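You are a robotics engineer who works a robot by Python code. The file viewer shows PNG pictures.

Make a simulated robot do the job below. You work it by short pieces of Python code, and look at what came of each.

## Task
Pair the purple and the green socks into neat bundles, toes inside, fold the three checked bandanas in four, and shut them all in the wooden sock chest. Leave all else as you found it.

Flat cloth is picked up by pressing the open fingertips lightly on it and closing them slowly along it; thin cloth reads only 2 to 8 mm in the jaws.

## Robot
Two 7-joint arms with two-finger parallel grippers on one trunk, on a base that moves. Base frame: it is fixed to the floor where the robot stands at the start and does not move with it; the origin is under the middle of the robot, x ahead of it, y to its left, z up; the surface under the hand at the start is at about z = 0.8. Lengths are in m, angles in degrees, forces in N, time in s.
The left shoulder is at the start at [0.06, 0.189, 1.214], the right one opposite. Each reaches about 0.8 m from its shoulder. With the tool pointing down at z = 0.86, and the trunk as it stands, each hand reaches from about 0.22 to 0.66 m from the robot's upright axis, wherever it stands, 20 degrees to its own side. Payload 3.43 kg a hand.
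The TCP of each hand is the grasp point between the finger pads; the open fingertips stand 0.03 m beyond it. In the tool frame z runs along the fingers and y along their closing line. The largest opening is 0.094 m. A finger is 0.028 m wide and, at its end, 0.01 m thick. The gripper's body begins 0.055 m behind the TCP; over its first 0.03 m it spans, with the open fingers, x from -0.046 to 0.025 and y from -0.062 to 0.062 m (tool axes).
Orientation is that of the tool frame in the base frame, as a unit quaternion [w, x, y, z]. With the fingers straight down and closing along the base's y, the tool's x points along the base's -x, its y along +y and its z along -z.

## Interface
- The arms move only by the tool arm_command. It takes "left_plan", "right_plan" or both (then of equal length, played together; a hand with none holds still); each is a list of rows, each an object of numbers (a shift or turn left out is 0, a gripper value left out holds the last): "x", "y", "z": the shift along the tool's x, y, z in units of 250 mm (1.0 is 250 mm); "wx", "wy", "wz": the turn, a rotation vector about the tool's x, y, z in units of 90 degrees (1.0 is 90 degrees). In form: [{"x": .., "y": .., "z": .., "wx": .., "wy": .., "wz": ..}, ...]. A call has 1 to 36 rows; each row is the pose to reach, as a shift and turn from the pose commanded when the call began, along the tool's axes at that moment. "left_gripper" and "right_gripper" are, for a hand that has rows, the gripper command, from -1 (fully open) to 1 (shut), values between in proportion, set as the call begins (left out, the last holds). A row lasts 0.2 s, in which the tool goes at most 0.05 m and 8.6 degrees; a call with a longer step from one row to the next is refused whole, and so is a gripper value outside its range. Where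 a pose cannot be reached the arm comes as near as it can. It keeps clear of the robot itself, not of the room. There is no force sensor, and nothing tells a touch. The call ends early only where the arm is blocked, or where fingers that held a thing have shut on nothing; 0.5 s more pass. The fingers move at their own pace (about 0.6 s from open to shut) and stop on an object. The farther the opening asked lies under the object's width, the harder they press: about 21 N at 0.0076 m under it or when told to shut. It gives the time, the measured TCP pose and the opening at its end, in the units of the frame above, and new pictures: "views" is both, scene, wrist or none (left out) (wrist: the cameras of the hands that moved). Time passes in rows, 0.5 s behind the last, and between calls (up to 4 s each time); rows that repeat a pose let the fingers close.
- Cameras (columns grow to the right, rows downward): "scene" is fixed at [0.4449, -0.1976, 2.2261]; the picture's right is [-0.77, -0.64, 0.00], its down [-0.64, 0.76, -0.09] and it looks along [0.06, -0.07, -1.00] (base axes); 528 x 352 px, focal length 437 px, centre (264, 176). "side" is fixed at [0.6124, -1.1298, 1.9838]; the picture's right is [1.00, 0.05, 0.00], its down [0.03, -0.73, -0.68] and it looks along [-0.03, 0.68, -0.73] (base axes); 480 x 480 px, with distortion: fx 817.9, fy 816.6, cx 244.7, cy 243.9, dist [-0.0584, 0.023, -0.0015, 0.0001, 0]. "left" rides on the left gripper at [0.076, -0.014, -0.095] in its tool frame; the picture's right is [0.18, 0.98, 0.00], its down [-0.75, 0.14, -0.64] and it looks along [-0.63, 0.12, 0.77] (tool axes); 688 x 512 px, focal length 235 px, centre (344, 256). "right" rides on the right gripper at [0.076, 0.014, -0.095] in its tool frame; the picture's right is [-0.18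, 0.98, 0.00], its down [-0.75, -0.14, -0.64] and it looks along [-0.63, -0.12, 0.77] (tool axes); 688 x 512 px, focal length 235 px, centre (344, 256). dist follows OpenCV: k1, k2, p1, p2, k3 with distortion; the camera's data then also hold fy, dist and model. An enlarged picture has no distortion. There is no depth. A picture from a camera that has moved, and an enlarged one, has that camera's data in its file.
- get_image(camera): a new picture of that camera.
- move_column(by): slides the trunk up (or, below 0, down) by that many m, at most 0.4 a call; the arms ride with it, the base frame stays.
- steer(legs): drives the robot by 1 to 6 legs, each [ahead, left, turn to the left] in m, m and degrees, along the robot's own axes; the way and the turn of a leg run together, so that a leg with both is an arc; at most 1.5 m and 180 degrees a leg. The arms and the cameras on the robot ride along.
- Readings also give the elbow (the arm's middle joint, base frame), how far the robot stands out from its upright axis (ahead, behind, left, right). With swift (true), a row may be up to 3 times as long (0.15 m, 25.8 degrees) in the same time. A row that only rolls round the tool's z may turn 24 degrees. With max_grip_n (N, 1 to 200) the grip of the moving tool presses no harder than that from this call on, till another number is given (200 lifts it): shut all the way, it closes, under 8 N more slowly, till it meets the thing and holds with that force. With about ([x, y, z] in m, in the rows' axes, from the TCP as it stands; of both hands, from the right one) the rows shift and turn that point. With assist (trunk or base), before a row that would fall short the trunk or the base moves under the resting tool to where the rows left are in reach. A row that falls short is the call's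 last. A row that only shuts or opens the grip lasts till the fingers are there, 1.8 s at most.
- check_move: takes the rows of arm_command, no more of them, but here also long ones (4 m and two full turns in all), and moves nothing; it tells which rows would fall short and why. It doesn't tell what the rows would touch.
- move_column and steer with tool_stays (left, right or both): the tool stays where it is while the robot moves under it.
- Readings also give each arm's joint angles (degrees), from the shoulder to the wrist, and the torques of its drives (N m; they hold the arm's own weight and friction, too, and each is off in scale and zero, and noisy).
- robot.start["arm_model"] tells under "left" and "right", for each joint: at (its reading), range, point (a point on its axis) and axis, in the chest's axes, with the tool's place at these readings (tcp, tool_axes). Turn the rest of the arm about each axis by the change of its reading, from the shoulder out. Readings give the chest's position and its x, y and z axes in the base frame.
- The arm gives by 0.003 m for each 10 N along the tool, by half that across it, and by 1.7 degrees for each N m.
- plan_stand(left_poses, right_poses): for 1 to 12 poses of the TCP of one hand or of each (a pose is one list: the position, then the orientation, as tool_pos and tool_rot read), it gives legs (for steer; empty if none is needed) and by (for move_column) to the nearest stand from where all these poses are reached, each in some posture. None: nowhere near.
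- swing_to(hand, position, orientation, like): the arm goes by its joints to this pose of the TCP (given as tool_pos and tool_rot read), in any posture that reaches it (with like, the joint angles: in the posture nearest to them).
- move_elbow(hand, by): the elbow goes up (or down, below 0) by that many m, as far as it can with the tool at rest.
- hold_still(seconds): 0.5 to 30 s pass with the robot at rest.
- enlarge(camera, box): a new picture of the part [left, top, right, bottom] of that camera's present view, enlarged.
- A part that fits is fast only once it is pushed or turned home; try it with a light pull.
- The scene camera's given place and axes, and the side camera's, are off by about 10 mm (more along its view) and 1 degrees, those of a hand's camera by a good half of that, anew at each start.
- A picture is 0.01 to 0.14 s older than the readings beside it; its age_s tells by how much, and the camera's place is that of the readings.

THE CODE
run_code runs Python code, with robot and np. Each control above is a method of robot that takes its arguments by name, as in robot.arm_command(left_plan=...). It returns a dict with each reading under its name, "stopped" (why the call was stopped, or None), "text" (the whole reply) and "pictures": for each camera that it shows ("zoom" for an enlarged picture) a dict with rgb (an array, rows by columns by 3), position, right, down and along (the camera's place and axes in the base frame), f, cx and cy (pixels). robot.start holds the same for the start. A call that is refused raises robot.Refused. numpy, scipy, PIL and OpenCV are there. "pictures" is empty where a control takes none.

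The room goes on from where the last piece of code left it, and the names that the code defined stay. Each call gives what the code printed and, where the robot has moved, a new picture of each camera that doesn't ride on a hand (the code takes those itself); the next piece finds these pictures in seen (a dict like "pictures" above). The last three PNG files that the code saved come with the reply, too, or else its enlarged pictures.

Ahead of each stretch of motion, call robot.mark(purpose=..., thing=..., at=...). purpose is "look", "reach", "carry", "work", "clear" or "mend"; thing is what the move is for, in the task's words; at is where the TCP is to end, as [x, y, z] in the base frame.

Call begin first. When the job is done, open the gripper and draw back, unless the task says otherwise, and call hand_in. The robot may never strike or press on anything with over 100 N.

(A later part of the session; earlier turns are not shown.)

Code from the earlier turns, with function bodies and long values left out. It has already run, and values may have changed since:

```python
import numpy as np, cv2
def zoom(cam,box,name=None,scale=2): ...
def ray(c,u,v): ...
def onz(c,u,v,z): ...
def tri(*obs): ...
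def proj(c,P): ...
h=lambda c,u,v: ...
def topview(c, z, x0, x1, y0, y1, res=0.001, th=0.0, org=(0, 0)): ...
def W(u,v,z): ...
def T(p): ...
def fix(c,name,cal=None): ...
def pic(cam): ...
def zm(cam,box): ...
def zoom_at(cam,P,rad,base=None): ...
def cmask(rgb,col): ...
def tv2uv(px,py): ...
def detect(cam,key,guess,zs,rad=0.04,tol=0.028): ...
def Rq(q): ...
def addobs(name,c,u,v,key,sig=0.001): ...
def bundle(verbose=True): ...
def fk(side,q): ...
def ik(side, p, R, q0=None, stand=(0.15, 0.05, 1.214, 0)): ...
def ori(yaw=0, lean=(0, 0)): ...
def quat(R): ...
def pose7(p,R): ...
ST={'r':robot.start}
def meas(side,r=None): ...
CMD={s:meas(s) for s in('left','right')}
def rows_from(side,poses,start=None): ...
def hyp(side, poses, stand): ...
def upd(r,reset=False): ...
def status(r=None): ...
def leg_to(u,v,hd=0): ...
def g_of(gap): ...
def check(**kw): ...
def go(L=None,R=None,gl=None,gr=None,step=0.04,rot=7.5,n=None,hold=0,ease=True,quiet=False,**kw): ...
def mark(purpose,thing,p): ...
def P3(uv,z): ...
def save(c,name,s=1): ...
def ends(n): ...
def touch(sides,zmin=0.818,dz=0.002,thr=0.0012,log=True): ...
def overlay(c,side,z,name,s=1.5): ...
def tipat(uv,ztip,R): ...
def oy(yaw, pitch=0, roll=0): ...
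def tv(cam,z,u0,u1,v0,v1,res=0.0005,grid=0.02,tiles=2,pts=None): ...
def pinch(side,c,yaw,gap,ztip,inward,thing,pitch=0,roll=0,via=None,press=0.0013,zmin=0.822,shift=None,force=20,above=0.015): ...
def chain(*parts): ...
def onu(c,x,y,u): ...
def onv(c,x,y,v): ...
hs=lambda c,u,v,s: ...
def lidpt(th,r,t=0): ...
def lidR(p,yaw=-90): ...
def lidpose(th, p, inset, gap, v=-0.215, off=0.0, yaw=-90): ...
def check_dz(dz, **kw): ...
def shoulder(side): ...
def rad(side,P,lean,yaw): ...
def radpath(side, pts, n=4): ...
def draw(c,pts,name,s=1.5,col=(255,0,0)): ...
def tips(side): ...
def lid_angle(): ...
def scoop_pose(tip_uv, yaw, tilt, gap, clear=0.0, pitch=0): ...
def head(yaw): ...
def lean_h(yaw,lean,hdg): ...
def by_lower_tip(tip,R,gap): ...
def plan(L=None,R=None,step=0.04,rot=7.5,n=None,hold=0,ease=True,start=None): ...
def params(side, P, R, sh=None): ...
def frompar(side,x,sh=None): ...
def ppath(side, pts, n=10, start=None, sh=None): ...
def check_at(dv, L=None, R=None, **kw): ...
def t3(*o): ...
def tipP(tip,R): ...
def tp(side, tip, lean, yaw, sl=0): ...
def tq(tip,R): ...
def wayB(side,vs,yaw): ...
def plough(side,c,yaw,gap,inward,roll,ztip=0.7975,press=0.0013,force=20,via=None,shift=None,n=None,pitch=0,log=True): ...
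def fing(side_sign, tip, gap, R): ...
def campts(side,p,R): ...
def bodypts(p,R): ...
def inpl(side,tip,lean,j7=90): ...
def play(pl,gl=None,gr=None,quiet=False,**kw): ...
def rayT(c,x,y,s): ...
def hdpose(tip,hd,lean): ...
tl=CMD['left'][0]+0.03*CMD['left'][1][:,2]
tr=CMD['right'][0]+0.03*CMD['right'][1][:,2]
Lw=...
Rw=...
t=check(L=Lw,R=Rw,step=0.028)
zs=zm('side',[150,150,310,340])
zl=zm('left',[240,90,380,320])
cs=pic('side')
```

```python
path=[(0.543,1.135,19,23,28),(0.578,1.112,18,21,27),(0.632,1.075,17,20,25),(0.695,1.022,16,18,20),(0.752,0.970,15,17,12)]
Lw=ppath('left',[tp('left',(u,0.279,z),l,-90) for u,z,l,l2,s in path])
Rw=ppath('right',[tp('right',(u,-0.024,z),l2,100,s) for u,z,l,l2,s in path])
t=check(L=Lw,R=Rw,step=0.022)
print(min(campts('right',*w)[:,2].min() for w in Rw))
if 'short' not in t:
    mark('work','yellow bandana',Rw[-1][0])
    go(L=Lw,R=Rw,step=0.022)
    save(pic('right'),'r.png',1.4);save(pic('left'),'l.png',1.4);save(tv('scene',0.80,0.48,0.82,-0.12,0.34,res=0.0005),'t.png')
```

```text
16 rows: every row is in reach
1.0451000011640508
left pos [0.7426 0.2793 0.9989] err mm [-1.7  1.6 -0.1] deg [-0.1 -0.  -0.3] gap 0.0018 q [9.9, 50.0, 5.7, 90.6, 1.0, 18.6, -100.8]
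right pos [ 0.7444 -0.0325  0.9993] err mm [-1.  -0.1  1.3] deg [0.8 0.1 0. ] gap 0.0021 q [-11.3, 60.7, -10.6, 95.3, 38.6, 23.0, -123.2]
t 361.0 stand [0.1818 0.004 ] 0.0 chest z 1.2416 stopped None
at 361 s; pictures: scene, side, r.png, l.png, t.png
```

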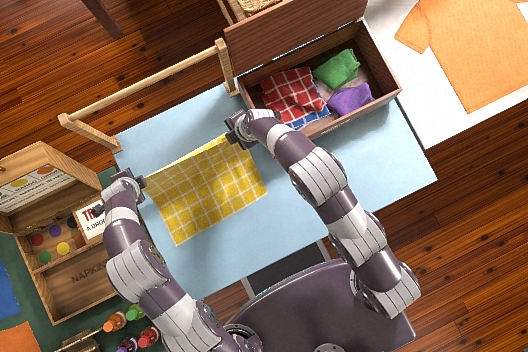

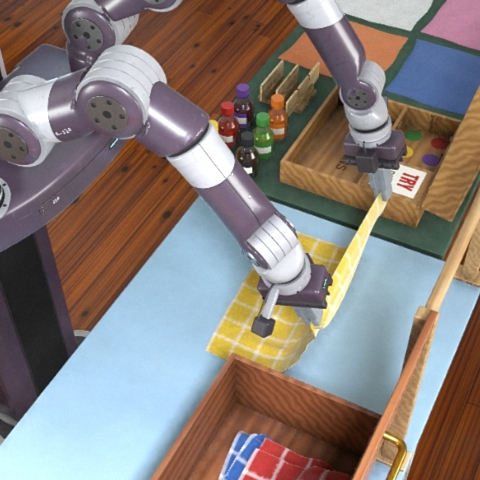

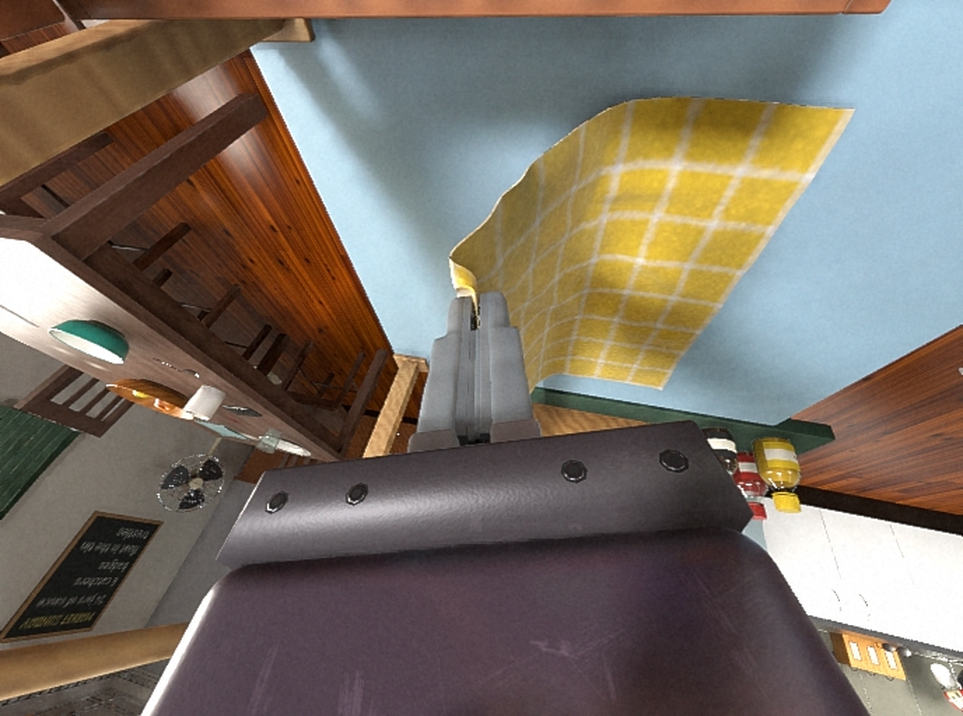

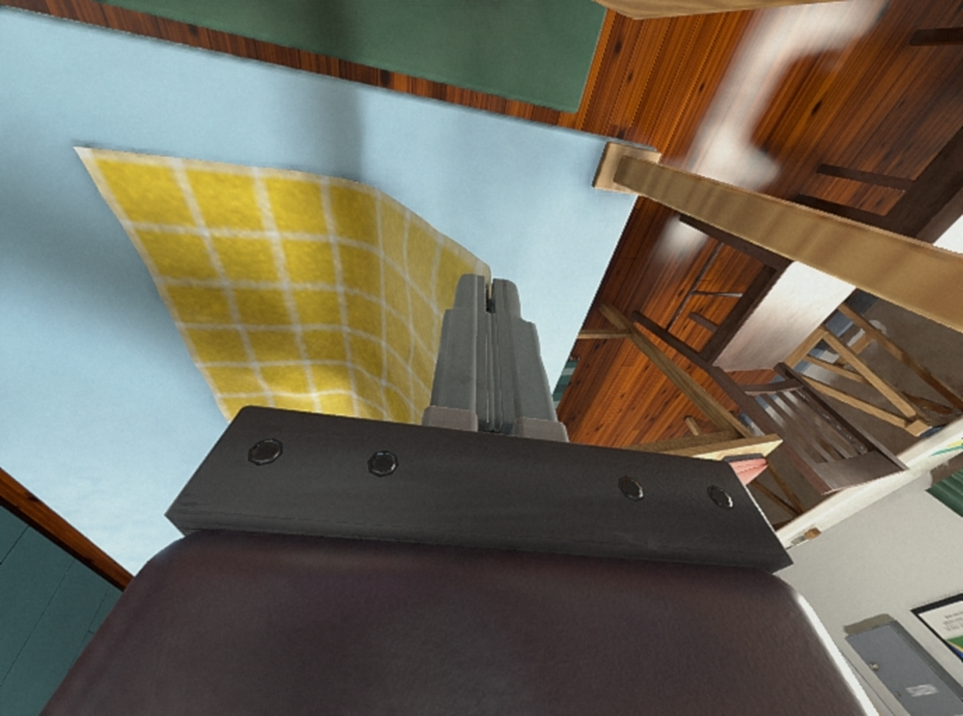

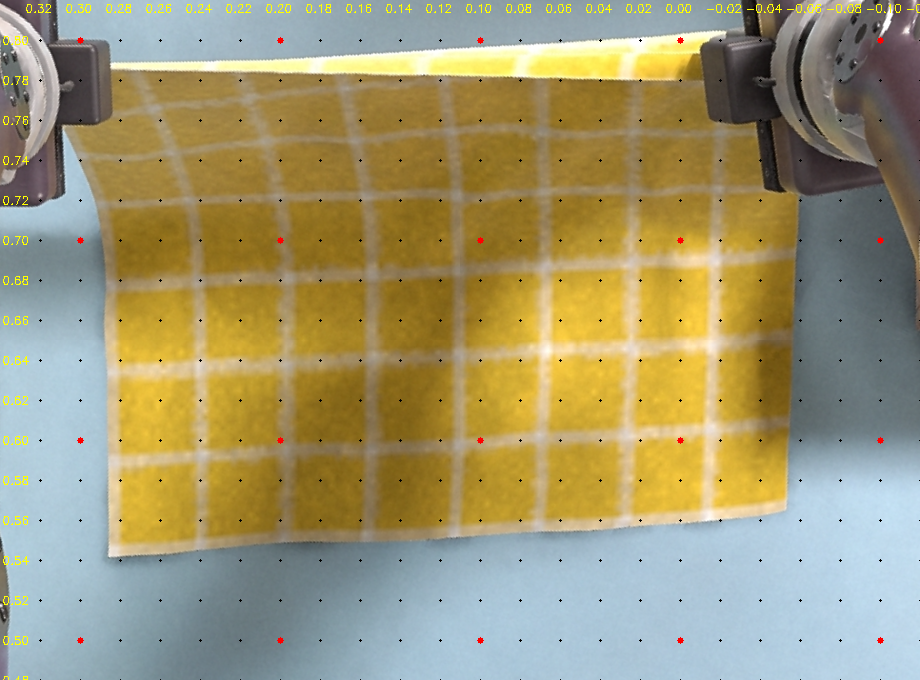

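```python
Lw=ppath('left',[tp('left',(0.710,0.278,0.950),18,-90),tp('left',(0.650,0.2765,0.905),24,-90),tp('left',(0.603,0.275,0.858),30,-90,-2),tp('left',(0.582,0.274,0.828),33,-90,-7)])
Rw=ppath('right',[tp('right',(0.728,-0.024,0.946),19,103,1),tp('right',(0.674,-0.023,0.902),25,110,0),tp('right',(0.632,-0.023,0.858),30,122,3),tp('right',(0.612,-0.023,0.830),31,133,9)])
def chestclear(P):
    lo=np.array([0.658,-0.547,0.79]);hi=np.array([0.912,-0.117,0.935])
    return np.linalg.norm(np.maximum(0,np.maximum(lo-P,P-hi)),axis=1).min()
print([round(chestclear(np.r_[campts('right',*w),bodypts(*w)]),3) for w in Rw[3::4]])
t=check(L=Lw,R=Rw,step=0.022)
if 'short' not in t and min(chestclear(np.r_[campts('right',*w),bodypts(*w)]) for w in Rw)>0.012:
    go(L=Lw,R=Rw,step=0.022)
    save(pic('right'),'r.png',1.4);save(zm('side',[170,200,370,400]),'z.png',2);save(tv('scene',0.80,0.48,0.82,-0.12,0.34,res=0.0005),'t.png')
```

```text
[np.float64(0.096), np.float64(0.089), np.float64(0.078), np.float64(0.071), np.float64(0.062), np.float64(0.053), np.float64(0.041), np.float64(0.032), np.float64(0.026), np.float64(0.021)]
13 rows: every row is in reach
left pos [0.5654 0.2758 0.8528] err mm [ 0.   2.2 -0.1] deg [-0.1 -0.   0.2] gap 0.0018 q [20.4, 62.7, 22.7, 119.2, -12.2, -57.6, -100.3]
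right pos [ 0.6005 -0.034   0.856 ] err mm [ 1.  -1.   0.6] deg [-0.2  0.1 -0.1] gap 0.0021 q [-16.5, 45.9, 46.4, 92.3, -19.9, -36.5, -97.3]
t 365.7 stand [0.1818 0.004 ] 0.0 chest z 1.2333 stopped None
at 366 s; pictures: scene, side, r.png, z.png, t.png
```

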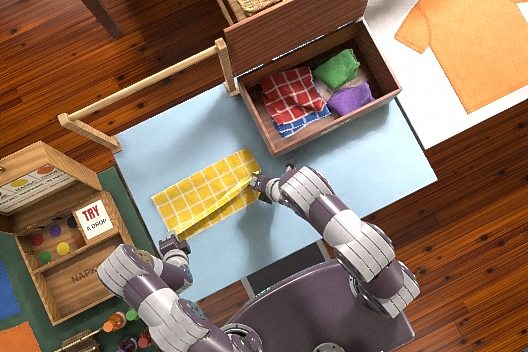

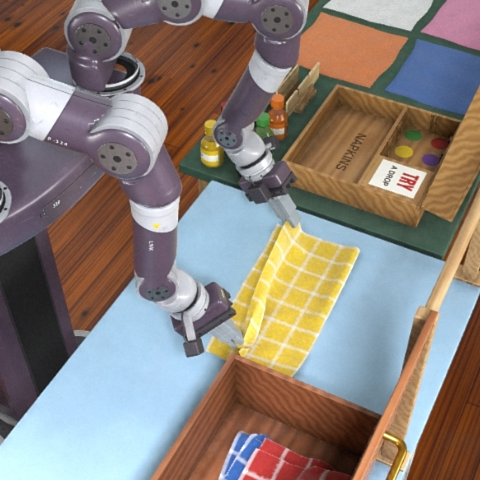

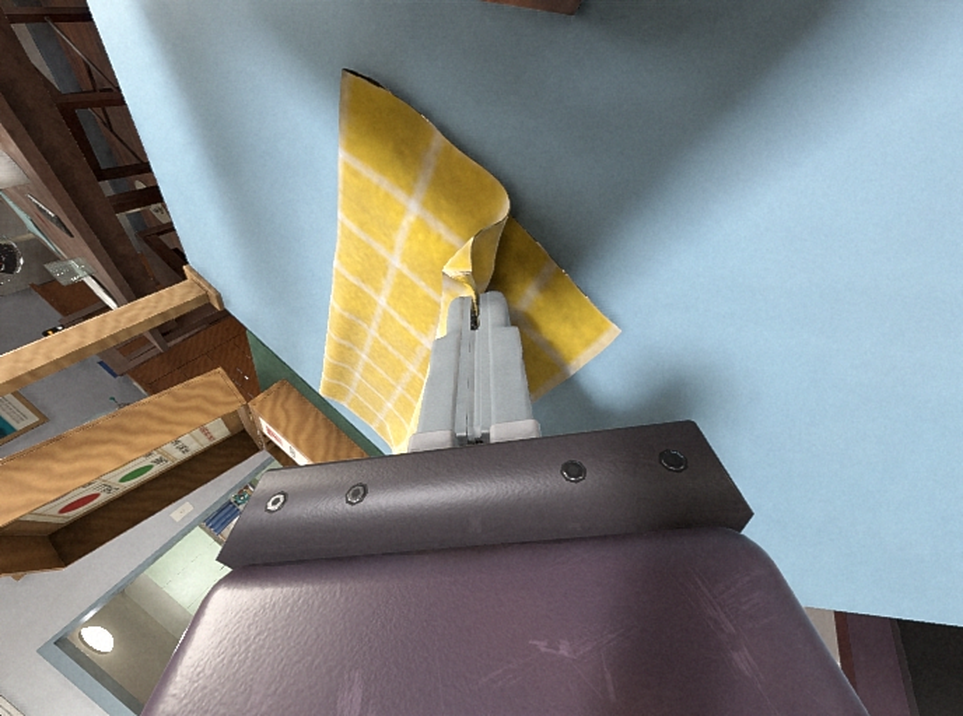

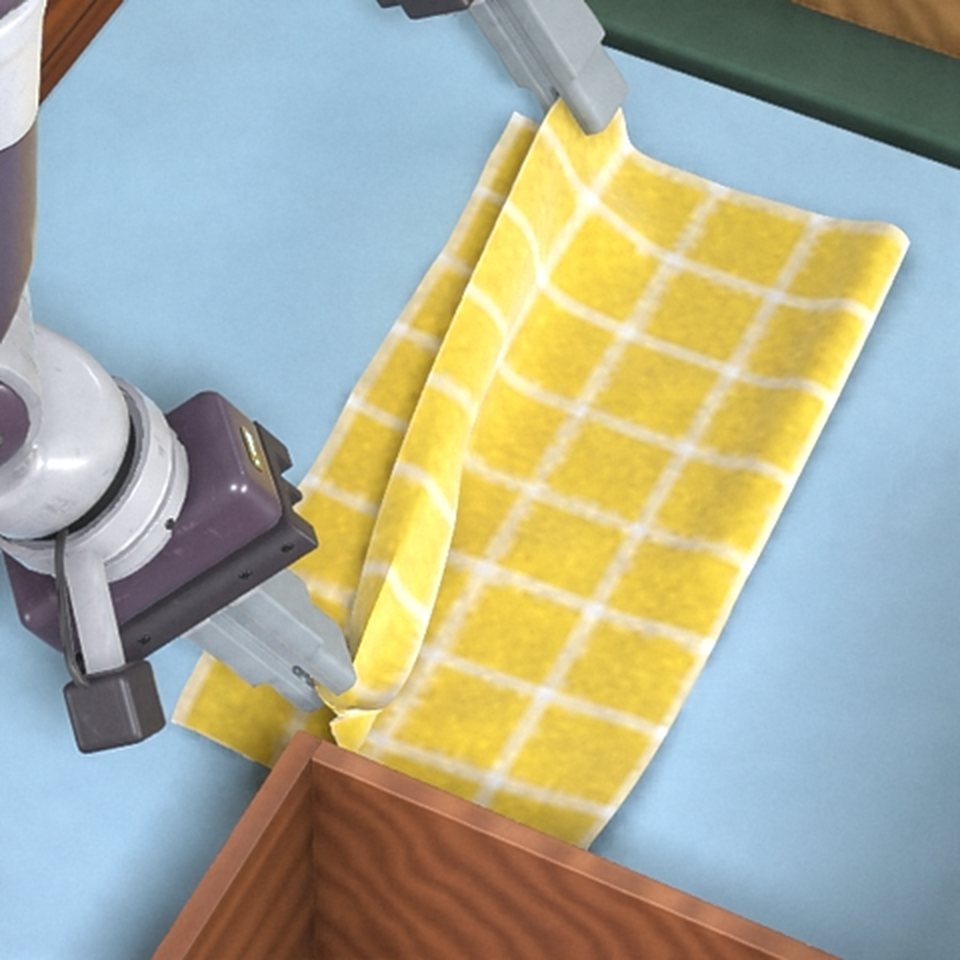

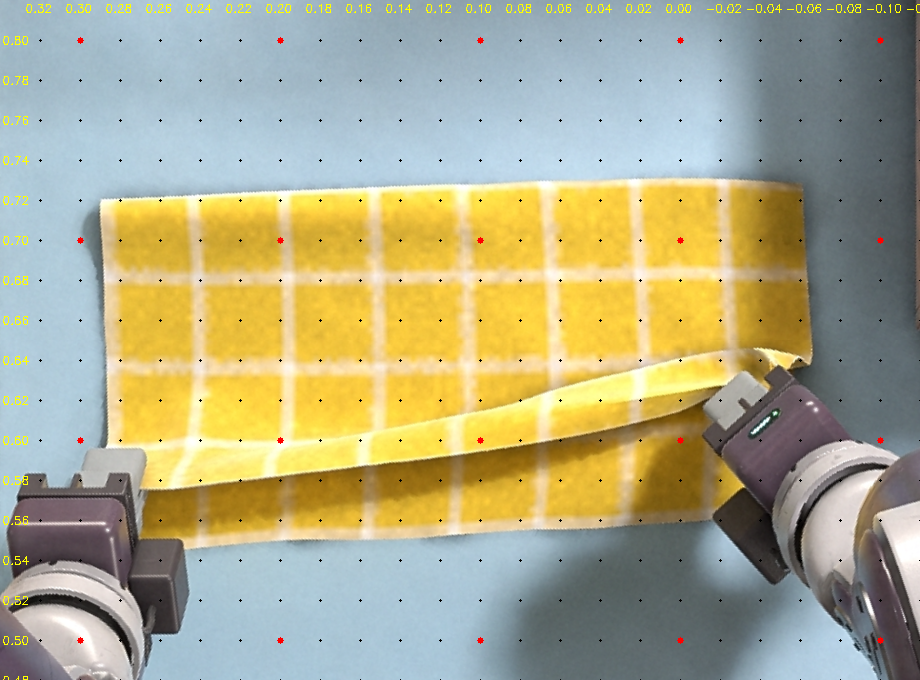

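```python
RL=CMD['left'][1]
pl_=tq((0.570,0.274,0.8095),RL)
Rw=ppath('right',[tp('right',(0.588,-0.023,0.821),31,137,12),tp('right',(0.571,-0.022,0.8115),31,140,14)],n=1)
pr_=Rw[-1];RR=pr_[1]
t=check(L=[tq((0.576,0.274,0.819),RL),pl_],R=Rw,n=4)
if 'short' not in t:
    mark('work','yellow bandana',pr_[0])
    go(L=[tq((0.576,0.274,0.819),RL),pl_],R=Rw,n=4)
    save(pic('right'),'r.png',1.4);save(zm('side',[170,200,370,400]),'z.png',2);save(tv('scene',0.80,0.48,0.82,-0.12,0.34,res=0.0005),'t.png')
```

```text
4 rows: every row is in reach
left pos [0.5526 0.2755 0.8338] err mm [-0.8  1.9 -0.6] deg [-0.1 -0.   0.2] gap 0.0018 q [21.6, 66.2, 24.4, 117.0, -12.5, -60.4, -101.7]
right pos [ 0.5613 -0.0353  0.8371] err mm [ 1.3 -0.6  0.7] deg [ 0.2 -0.3 -0.1] gap 0.0021 q [-14.0, 48.7, 50.4, 92.6, -27.5, -44.4, -100.8]
t 367.0 stand [0.1818 0.004 ] 0.0 chest z 1.2333 stopped None
at 367 s; pictures: scene, side, r.png, z.png, t.png
```

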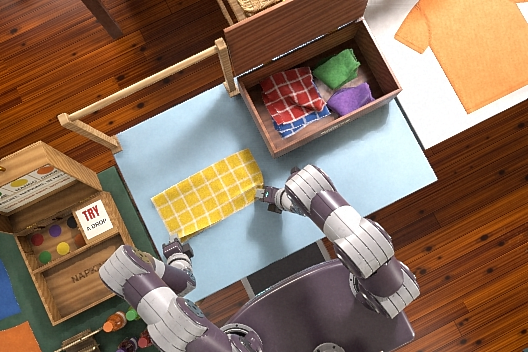

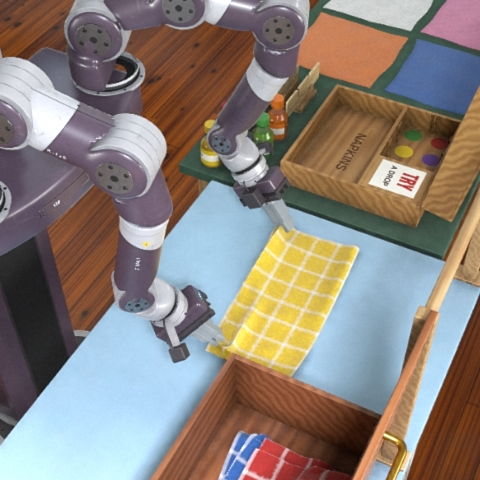

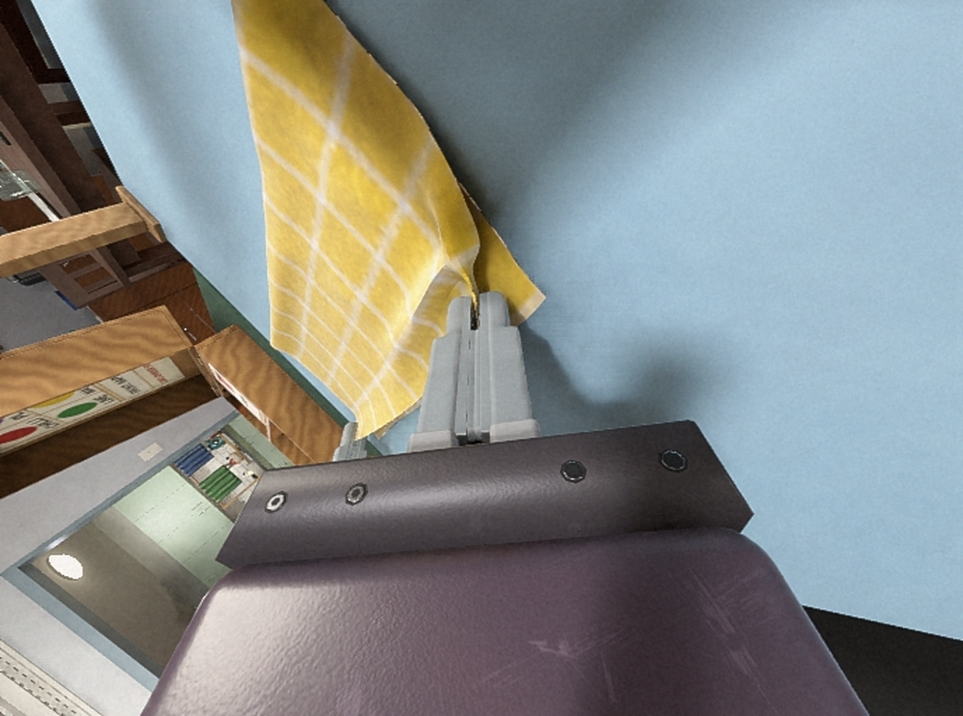

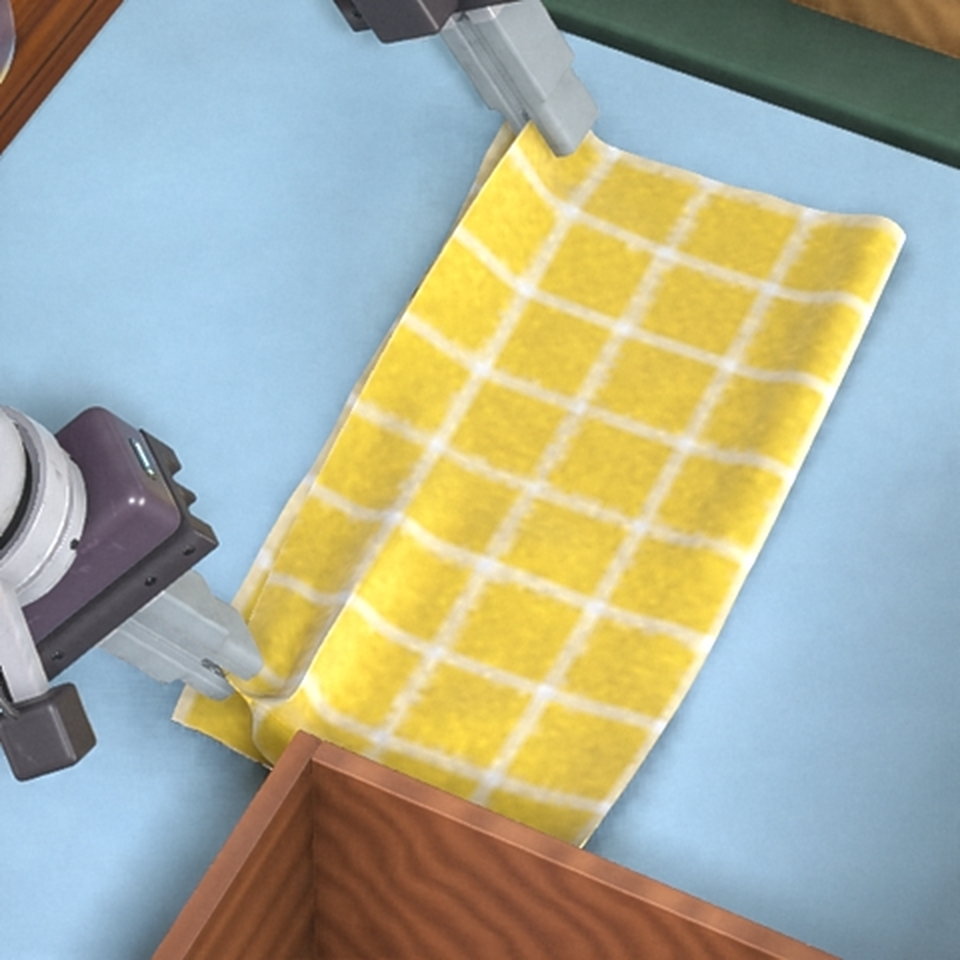

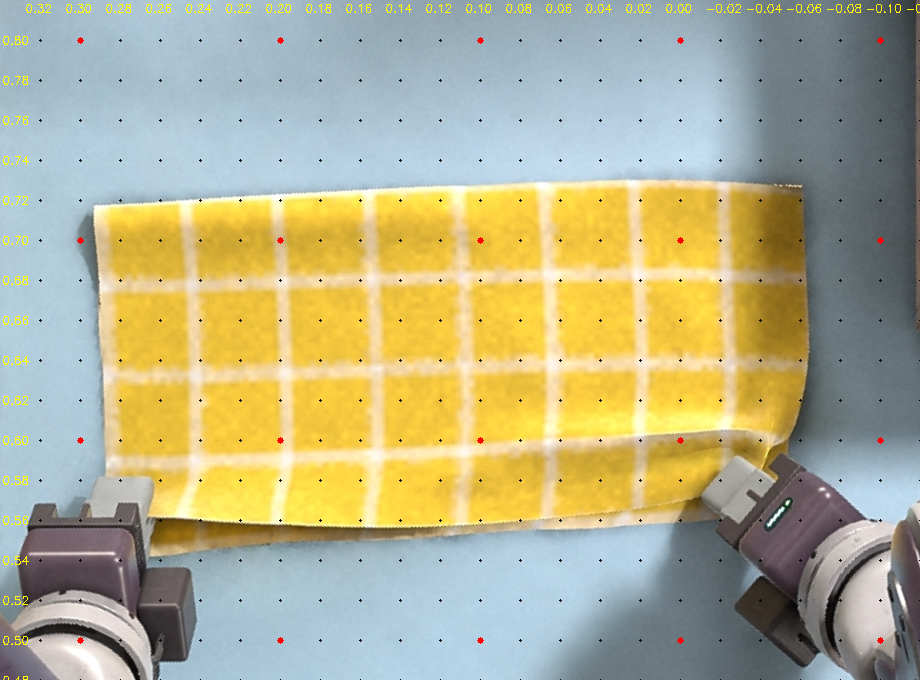

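```python
pr_=(pr_[0]+[-0.013,-0.003,0],RR)
go(L=[pl_],R=[pr_],n=2,quiet=True)
dl=[[-0.002,0,0.003],[-0.02,0,0.02],[-0.03,-0.004,0.045]];dr=[[-0.001,-0.003,0.002],[-0.014,-0.028,0.010],[-0.028,-0.045,0.04]]
mark('clear','yellow bandana',pr_[0]+dr[-1])
print([round(chestclear(np.r_[campts('right',pr_[0]+d_,RR),bodypts(pr_[0]+d_,RR)]),3) for d_ in dr])
go(L=[(pl_[0]+d_,RL) for d_ in dl],R=[(pr_[0]+d_,RR) for d_ in dr],gl=0.016,gr=0.018,n=7)
save(pic('right'),'r.png',1.4);save(zm('side',[170,200,370,400]),'z.png',2)
save(tv('scene',0.80,0.48,0.78,-0.12,0.34,res=0.0005),'t.png')
```

```text
[np.float64(0.062), np.float64(0.075), np.float64(0.09)]
left pos [0.523  0.2707 0.8792] err mm [-0.4  1.1 -0.2] deg [-0.1  0.1  0.3] gap 0.0159 q [23.6, 57.5, 27.4, 127.2, -13.2, -64.5, -104.0]
right pos [ 0.5196 -0.0835  0.8766] err mm [ 0.6 -0.9  0.2] deg [ 0.1 -0.1 -0.1] gap 0.0181 q [-3.5, 38.0, 55.4, 105.0, -32.2, -48.8, -108.7]
t 369.5 stand [0.1818 0.004 ] 0.0 chest z 1.2333 stopped None
at 370 s; pictures: scene, side, r.png, z.png, t.png
```

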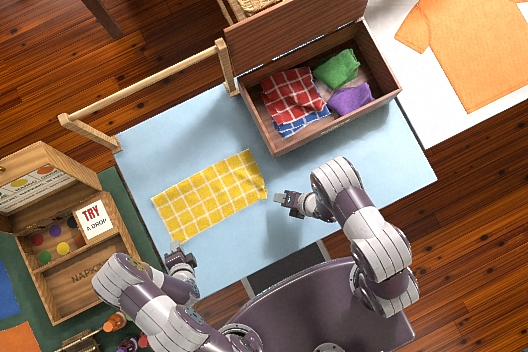

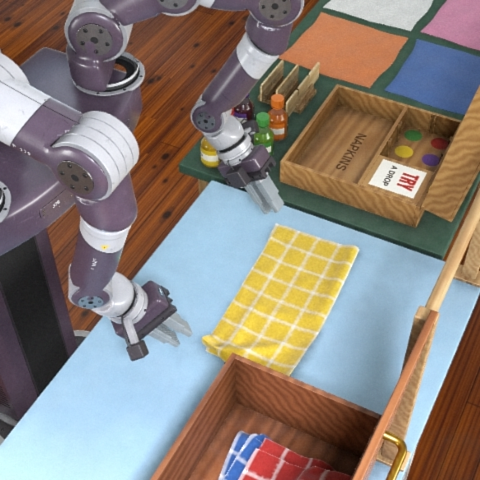

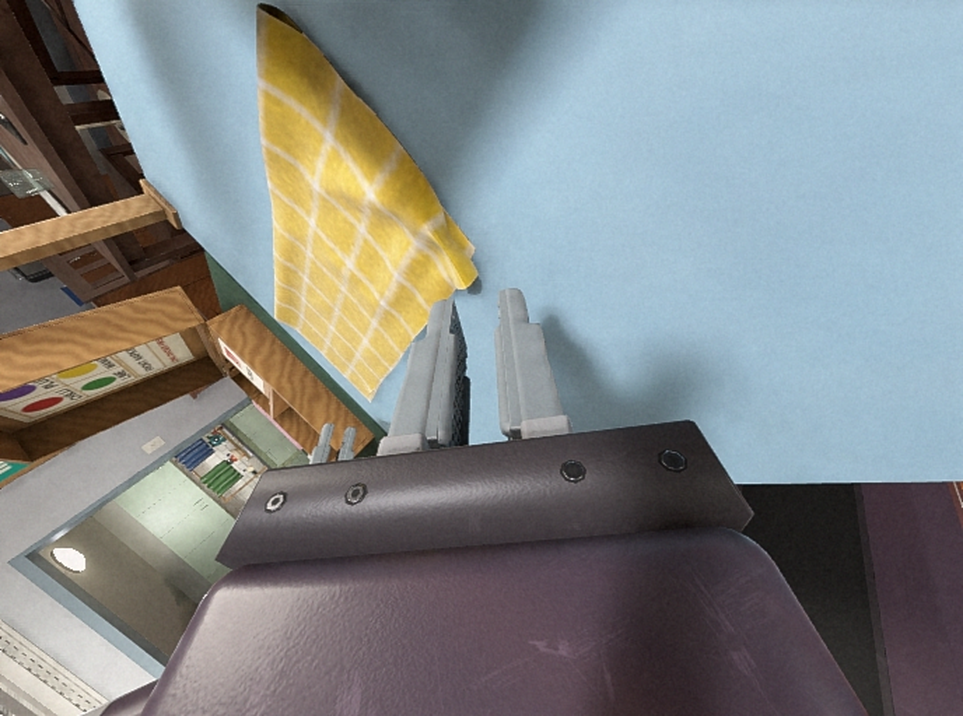

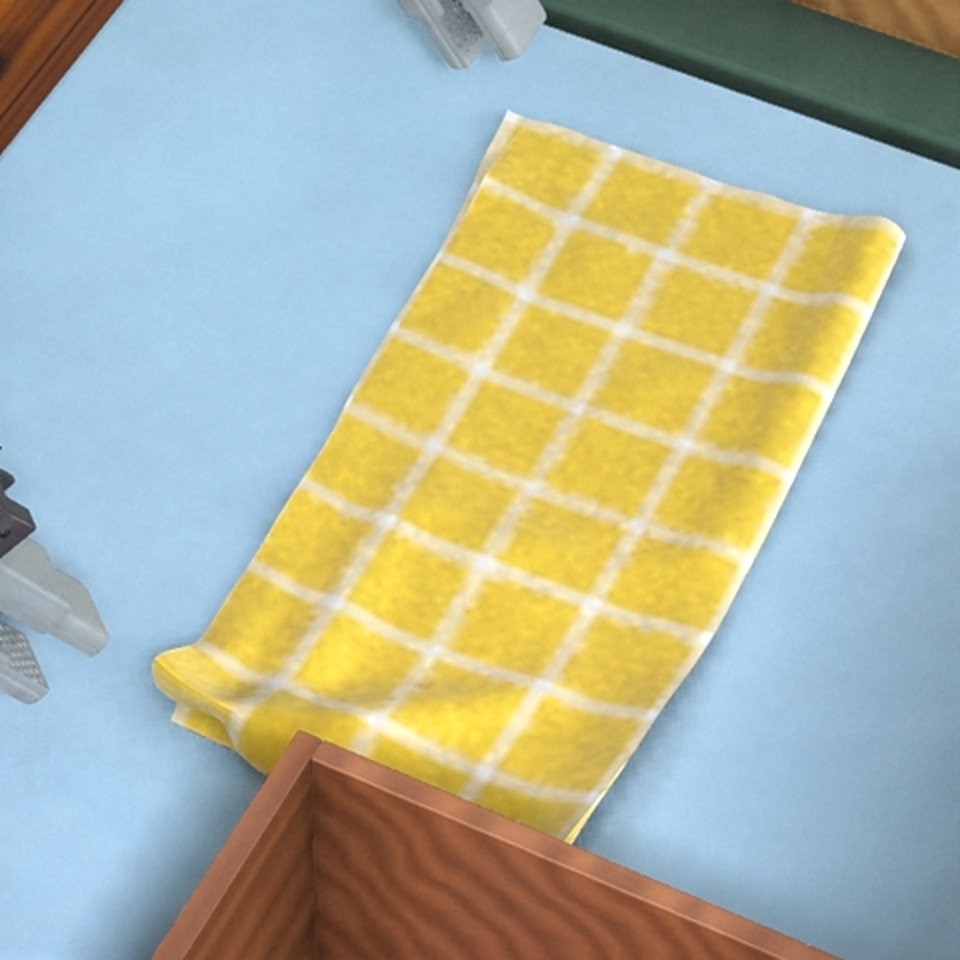

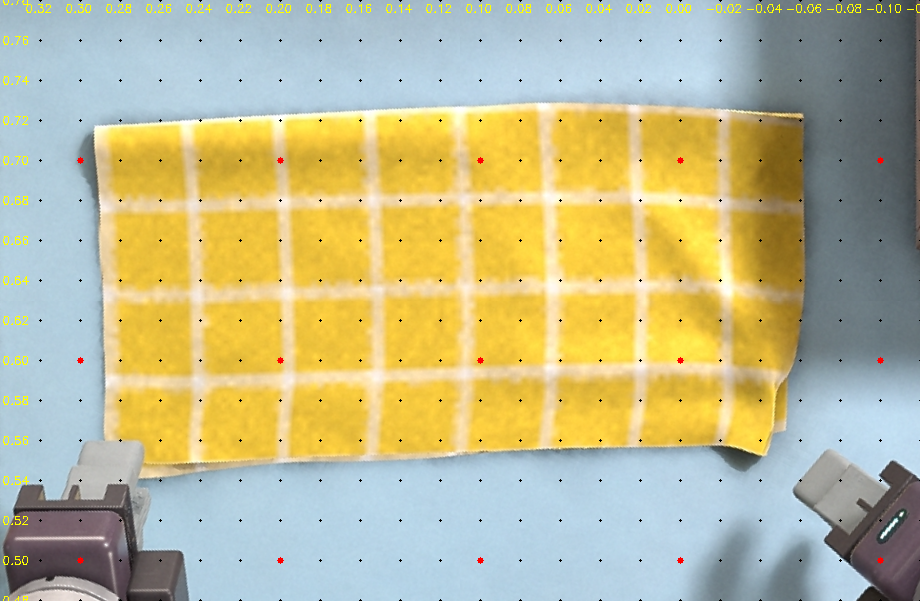

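```python
Lw=ppath('left',[tp('left',(0.575,0.19,0.868),22,-62),tp('left',(0.625,0.04,0.862),6,-18),(tipat((0.641,-0.043),0.818,oy(0,0,1.8)),oy(0,0,1.8))])
Rw=ppath('right',[tp('right',(0.58,-0.17,0.96),26,120,18),tq((0.715,-0.265,0.99),ori(98,(14,21))),tq((0.795,-0.285,0.895),ori(90,(9,20)))])
print([round(chestclear(np.r_[campts('right',*w),bodypts(*w),[w[0]+0.03*w[1][:,2]]]),3) for w in Rw[:21:2]])
t=check(L=Lw,R=Rw)
if 'short' not in t:
    mark('reach','yellow bandana',Lw[-1][0])
    go(L=Lw,R=Rw,gl=0.042,gr=0.0)
    save(pic('right'),'r.png',1.5)
    save(tv('left',0.801,0.54,0.74,-0.14,0.04,res=0.00025),'t.png');save(tv('scene',0.825,0.64,0.94,-0.46,-0.10,res=0.0004),'z.png')
```

```text
[np.float64(0.096), np.float64(0.108), np.float64(0.109), np.float64(0.098), np.float64(0.087), np.float64(0.075), np.float64(0.059), np.float64(0.049), np.float64(0.052), np.float64(0.055), np.float64(0.054)]
16 rows: every row is in reach
left pos [ 0.6413 -0.0428  0.8467] err mm [ 0.3  1.1 -1.3] deg [ 0.1 -0.1  0. ] gap 0.0419 q [-31.4, 75.5, -0.9, 79.5, -3.6, 26.6, 34.8]
right pos [ 0.7914 -0.2956  0.9238] err mm [ 1.  -0.4  1. ] deg [-0.1  0.2 -0.1] gap 0.0 q [19.2, 84.1, -12.3, 58.8, -151.5, -50.9, 52.3]
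t 373.8 stand [0.1818 0.004 ] 0.0 chest z 1.2333 stopped None
at 374 s; pictures: scene, side, r.png, t.png, z.png
```

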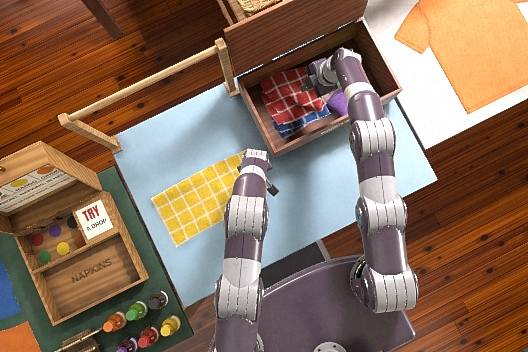

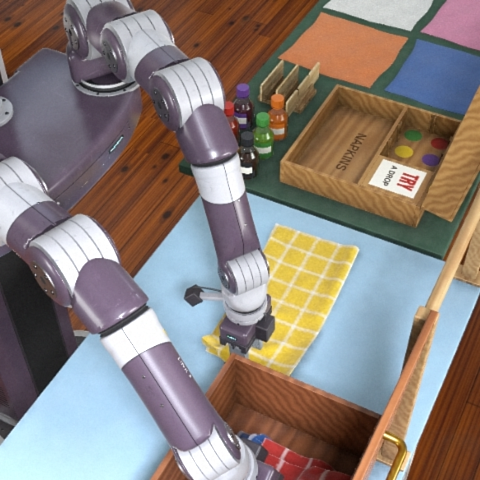

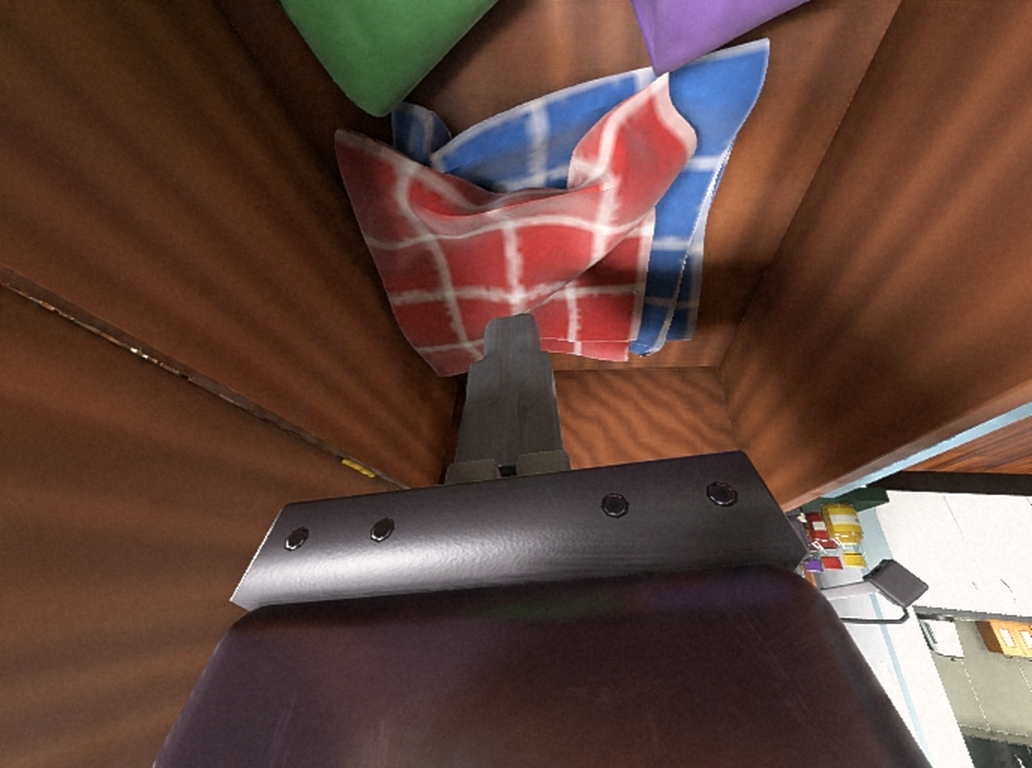

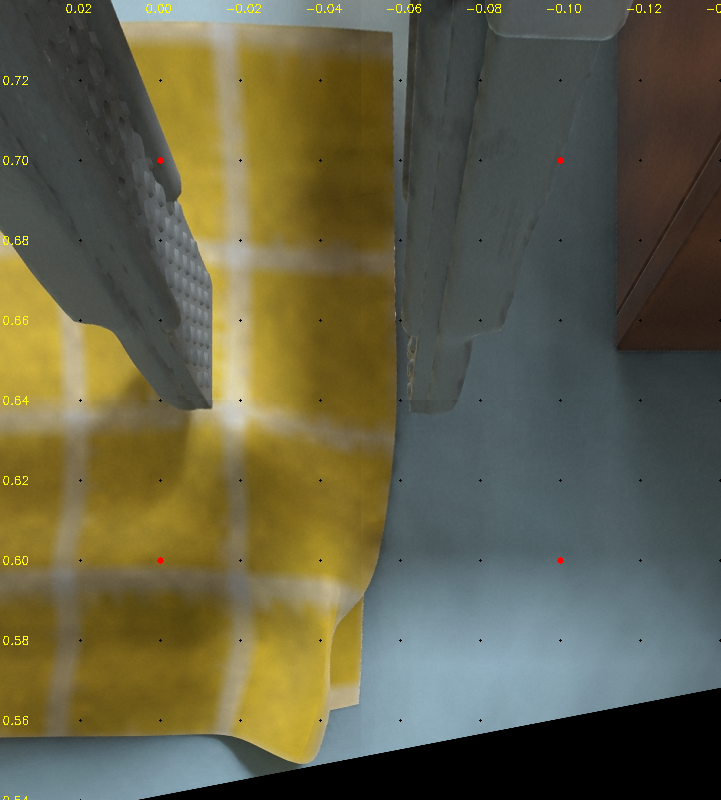

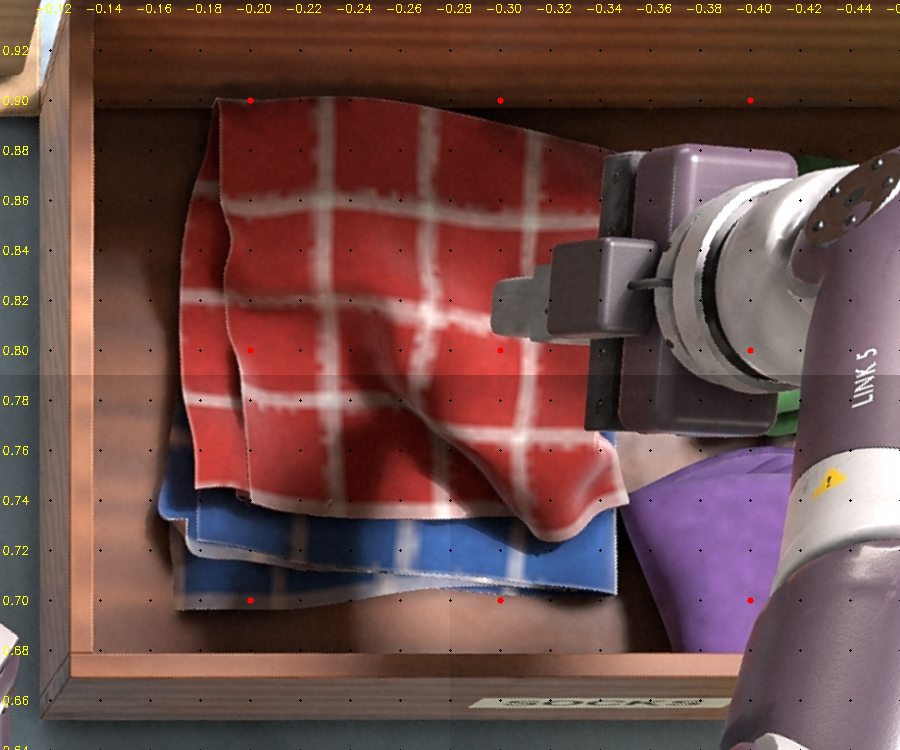

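```python
cr=pic('right');cs=pic('scene')
def sc(u,v,z=0.825):
    q=proj(cs,W(u,v,z));return (cs,q[0],q[1])
for nm,r_,s_ in(('near x first',(608,222),(0.765,-0.308)),('mid x first',(513,223),(0.809,-0.311)),('far x first',(420,238),(0.853,-0.312)),('mid x second',(517,297),(0.813,-0.272)),('far x second',(443,297),(0.856,-0.272)),('hump',(695,140),(0.725,-0.318)),('corner',(665,75),(0.739,-0.350)),('spine near',(573,165),(0.765,-0.340)),('far corner',(337,130),(0.875,-0.355)),('edge second',(645,290),(0.734,-0.276)),('blue corner',(768,40),(0.703,-0.346))):
    print(nm,t3(hs(cr,*r_,1.5),sc(*s_)))
save(zm('right',[210,10,530,260]),'r.png',1.5)
```

```text
near x first (array([ 0.7588, -0.3028,  0.8495]), array([1.4, 1.4]))
mid x first (array([ 0.8014, -0.3061,  0.846 ]), array([2.7, 2.7]))
far x first (array([ 0.8457, -0.3064,  0.8473]), array([1.5, 1.5]))
mid x second (array([ 0.8057, -0.2665,  0.8524]), array([0.9, 0.9]))
far x second (array([ 0.8492, -0.2672,  0.8479]), array([0.7, 0.7]))
hump (array([ 0.7239, -0.318 ,  0.8269]), array([0.9, 0.9]))
corner (array([ 0.738 , -0.3465,  0.8364]), array([1.2, 1.2]))
spine near (array([ 0.7649, -0.3324,  0.8525]), array([5.4, 5.4]))
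far corner (array([ 0.869 , -0.3507,  0.8315]), array([4.6, 4.6]))
edge second (array([ 0.7342, -0.2685,  0.855 ]), array([5.7, 5.7]))
blue corner (array([ 0.7044, -0.3454,  0.8235]), array([1.5, 1.5]))
at 374 s; pictures: r.png
```

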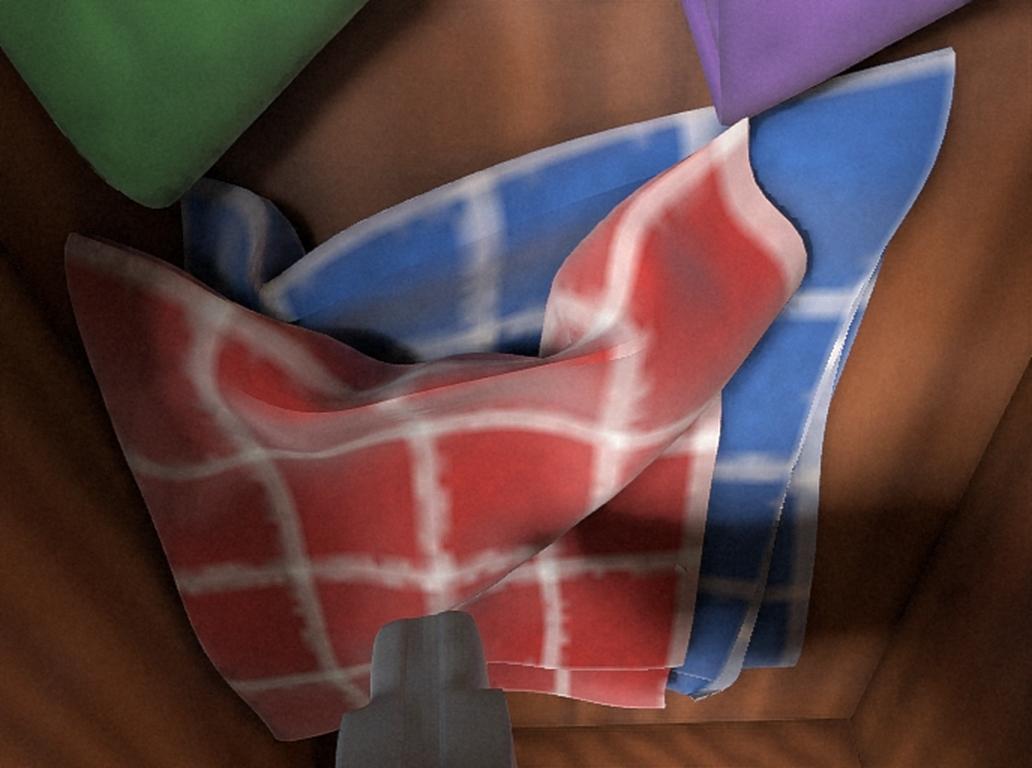

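```python
mark('reach','yellow bandana',tipat((0.641,-0.024),0.7975,oy(0,0,2)))
plough('left',(0.641,-0.0425),0,0.042,(0,1),2.2,ztip=0.797)
save(tv('left',0.799,0.54,0.74,-0.10,0.06,res=0.00025),'t.png');save(zm('side',[180,290,300,410]),'z.png',2)
```

```text
first touch err 1.1 [ 0.6417 -0.0418  0.8281]
left pos [ 0.6419 -0.0247  0.8286] err mm [ 0.9 -0.1  2. ] deg [-0.  -0.2 -0.2] gap 0.0032 q [-29.4, 77.2, 0.4, 78.9, -4.7, 24.4, 33.7]
right pos [ 0.7908 -0.2964  0.9237] err mm [ 0.4 -1.2  0.9] deg [-0.   0.2 -0.2] gap 0.0 q [19.2, 84.3, -12.3, 58.6, -151.6, -51.1, 52.4]
t 375.8 stand [0.1818 0.004 ] 0.0 chest z 1.2335 stopped None
at 376 s; pictures: scene, side, t.png, z.png
```

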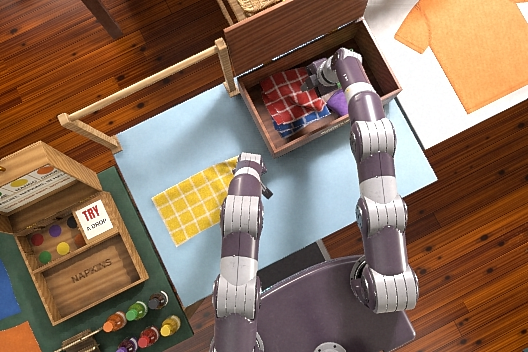

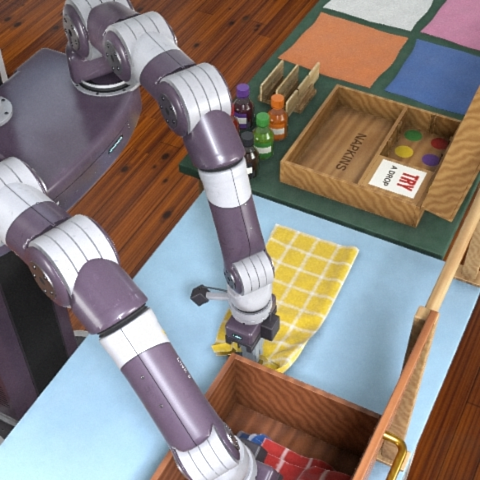

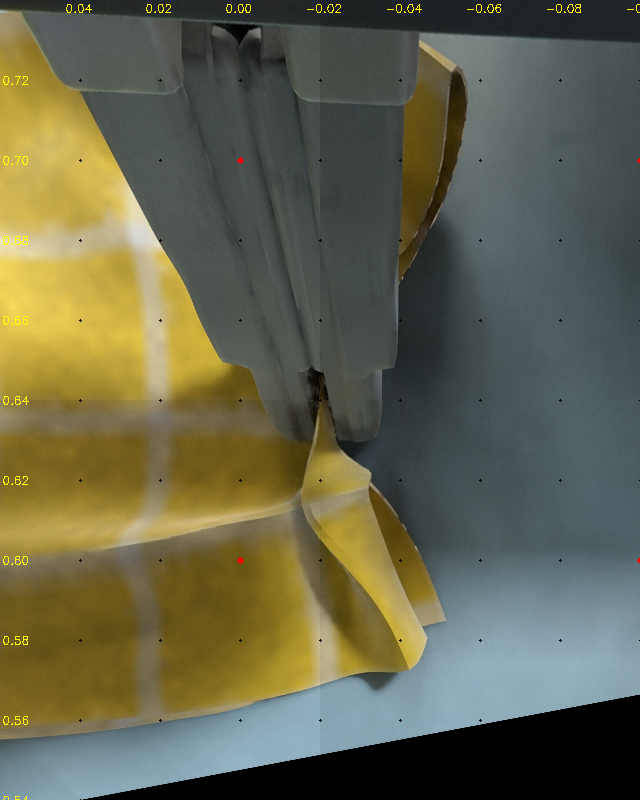

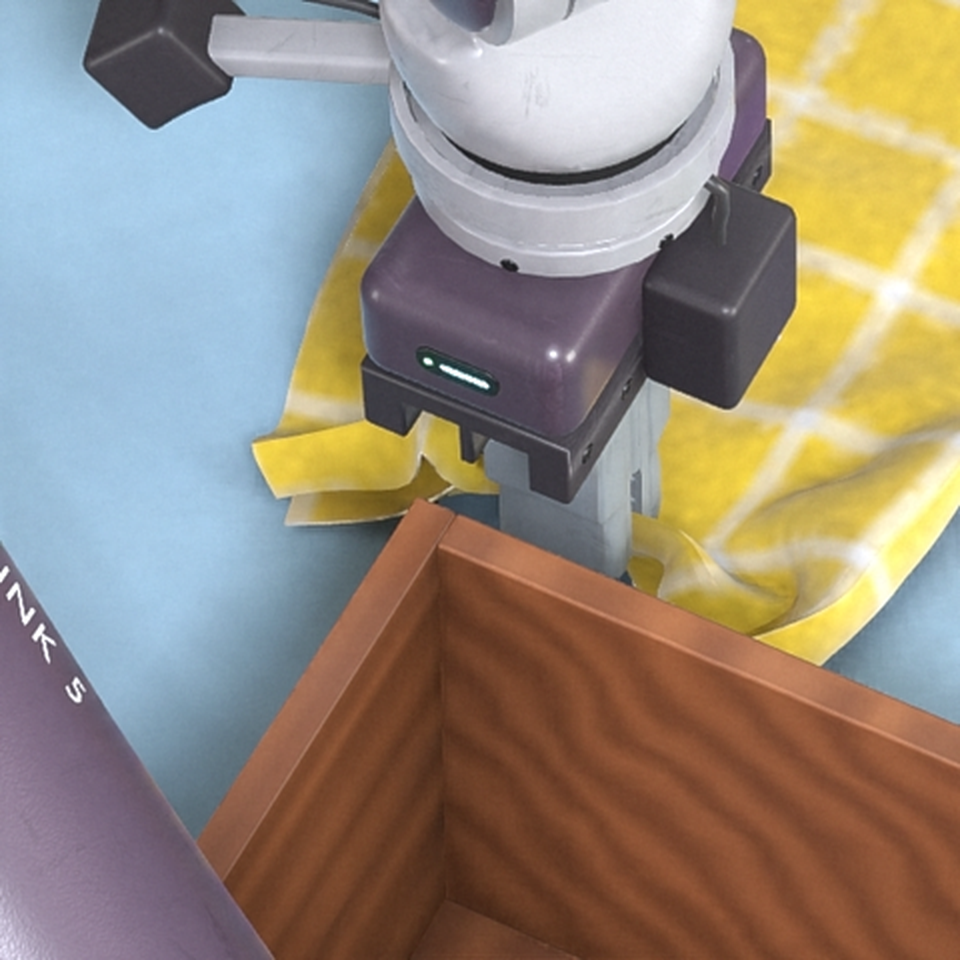

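```python
pts=[(0.641,-0.019,0.83,2),(0.640,0.010,0.878,0),(0.639,0.059,0.908,-5),(0.638,0.116,0.912,-12),(0.637,0.171,0.892,-19),(0.636,0.213,0.856,-27),(0.636,0.240,0.829,-34)]
Lw=[tq((u,v,z),oy(0,0,r)) for u,v,z,r in pts]
rp=[((0.803,-0.300,0.862),9),((0.802,-0.309,0.836),9),((0.788,-0.318,0.831),7),((0.755,-0.322,0.830),3),((0.724,-0.322,0.830),0),((0.724,-0.318,0.855),0),((0.76,-0.305,0.905),6)]
Rw=[tq(t_,ori(90,(l,20))) for t_,l in rp]
print([round(bodypts(*w)[:,0].min(),3) for w in Rw])
t=check(L=Lw,R=Rw,step=0.02)
if 'short' not in t:
    mark('work','yellow bandana',Lw[-1][0])
    go(L=Lw,R=Rw,step=0.02)
    save(pic('right'),'r.png',1.4);save(zm('side',[200,180,380,360]),'z.png',2)
    save(tv('scene',0.81,0.50,0.92,-0.42,0.34,res=0.0006),'t.png')
```

```text
[np.float64(0.719), np.float64(0.718), np.float64(0.709), np.float64(0.685), np.float64(0.662), np.float64(0.662), np.float64(0.683)]
23 rows: every row is in reach
left pos [0.636  0.2594 0.8532] err mm [ 0.   2.6 -0.7] deg [0.1 0.  0. ] gap 0.0025 q [24.7, 70.5, 13.0, 78.0, 46.4, 44.5, -65.6]
right pos [ 0.7575 -0.3163  0.934 ] err mm [ 0.6 -1.1  1. ] deg [-0.   0.  -0.3] gap 0.0 q [22.2, 77.1, -7.4, 64.6, -152.9, -51.0, 49.5]
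t 381.5 stand [0.1818 0.004 ] 0.0 chest z 1.2332 stopped None
at 382 s; pictures: scene, side, r.png, z.png, t.png
```

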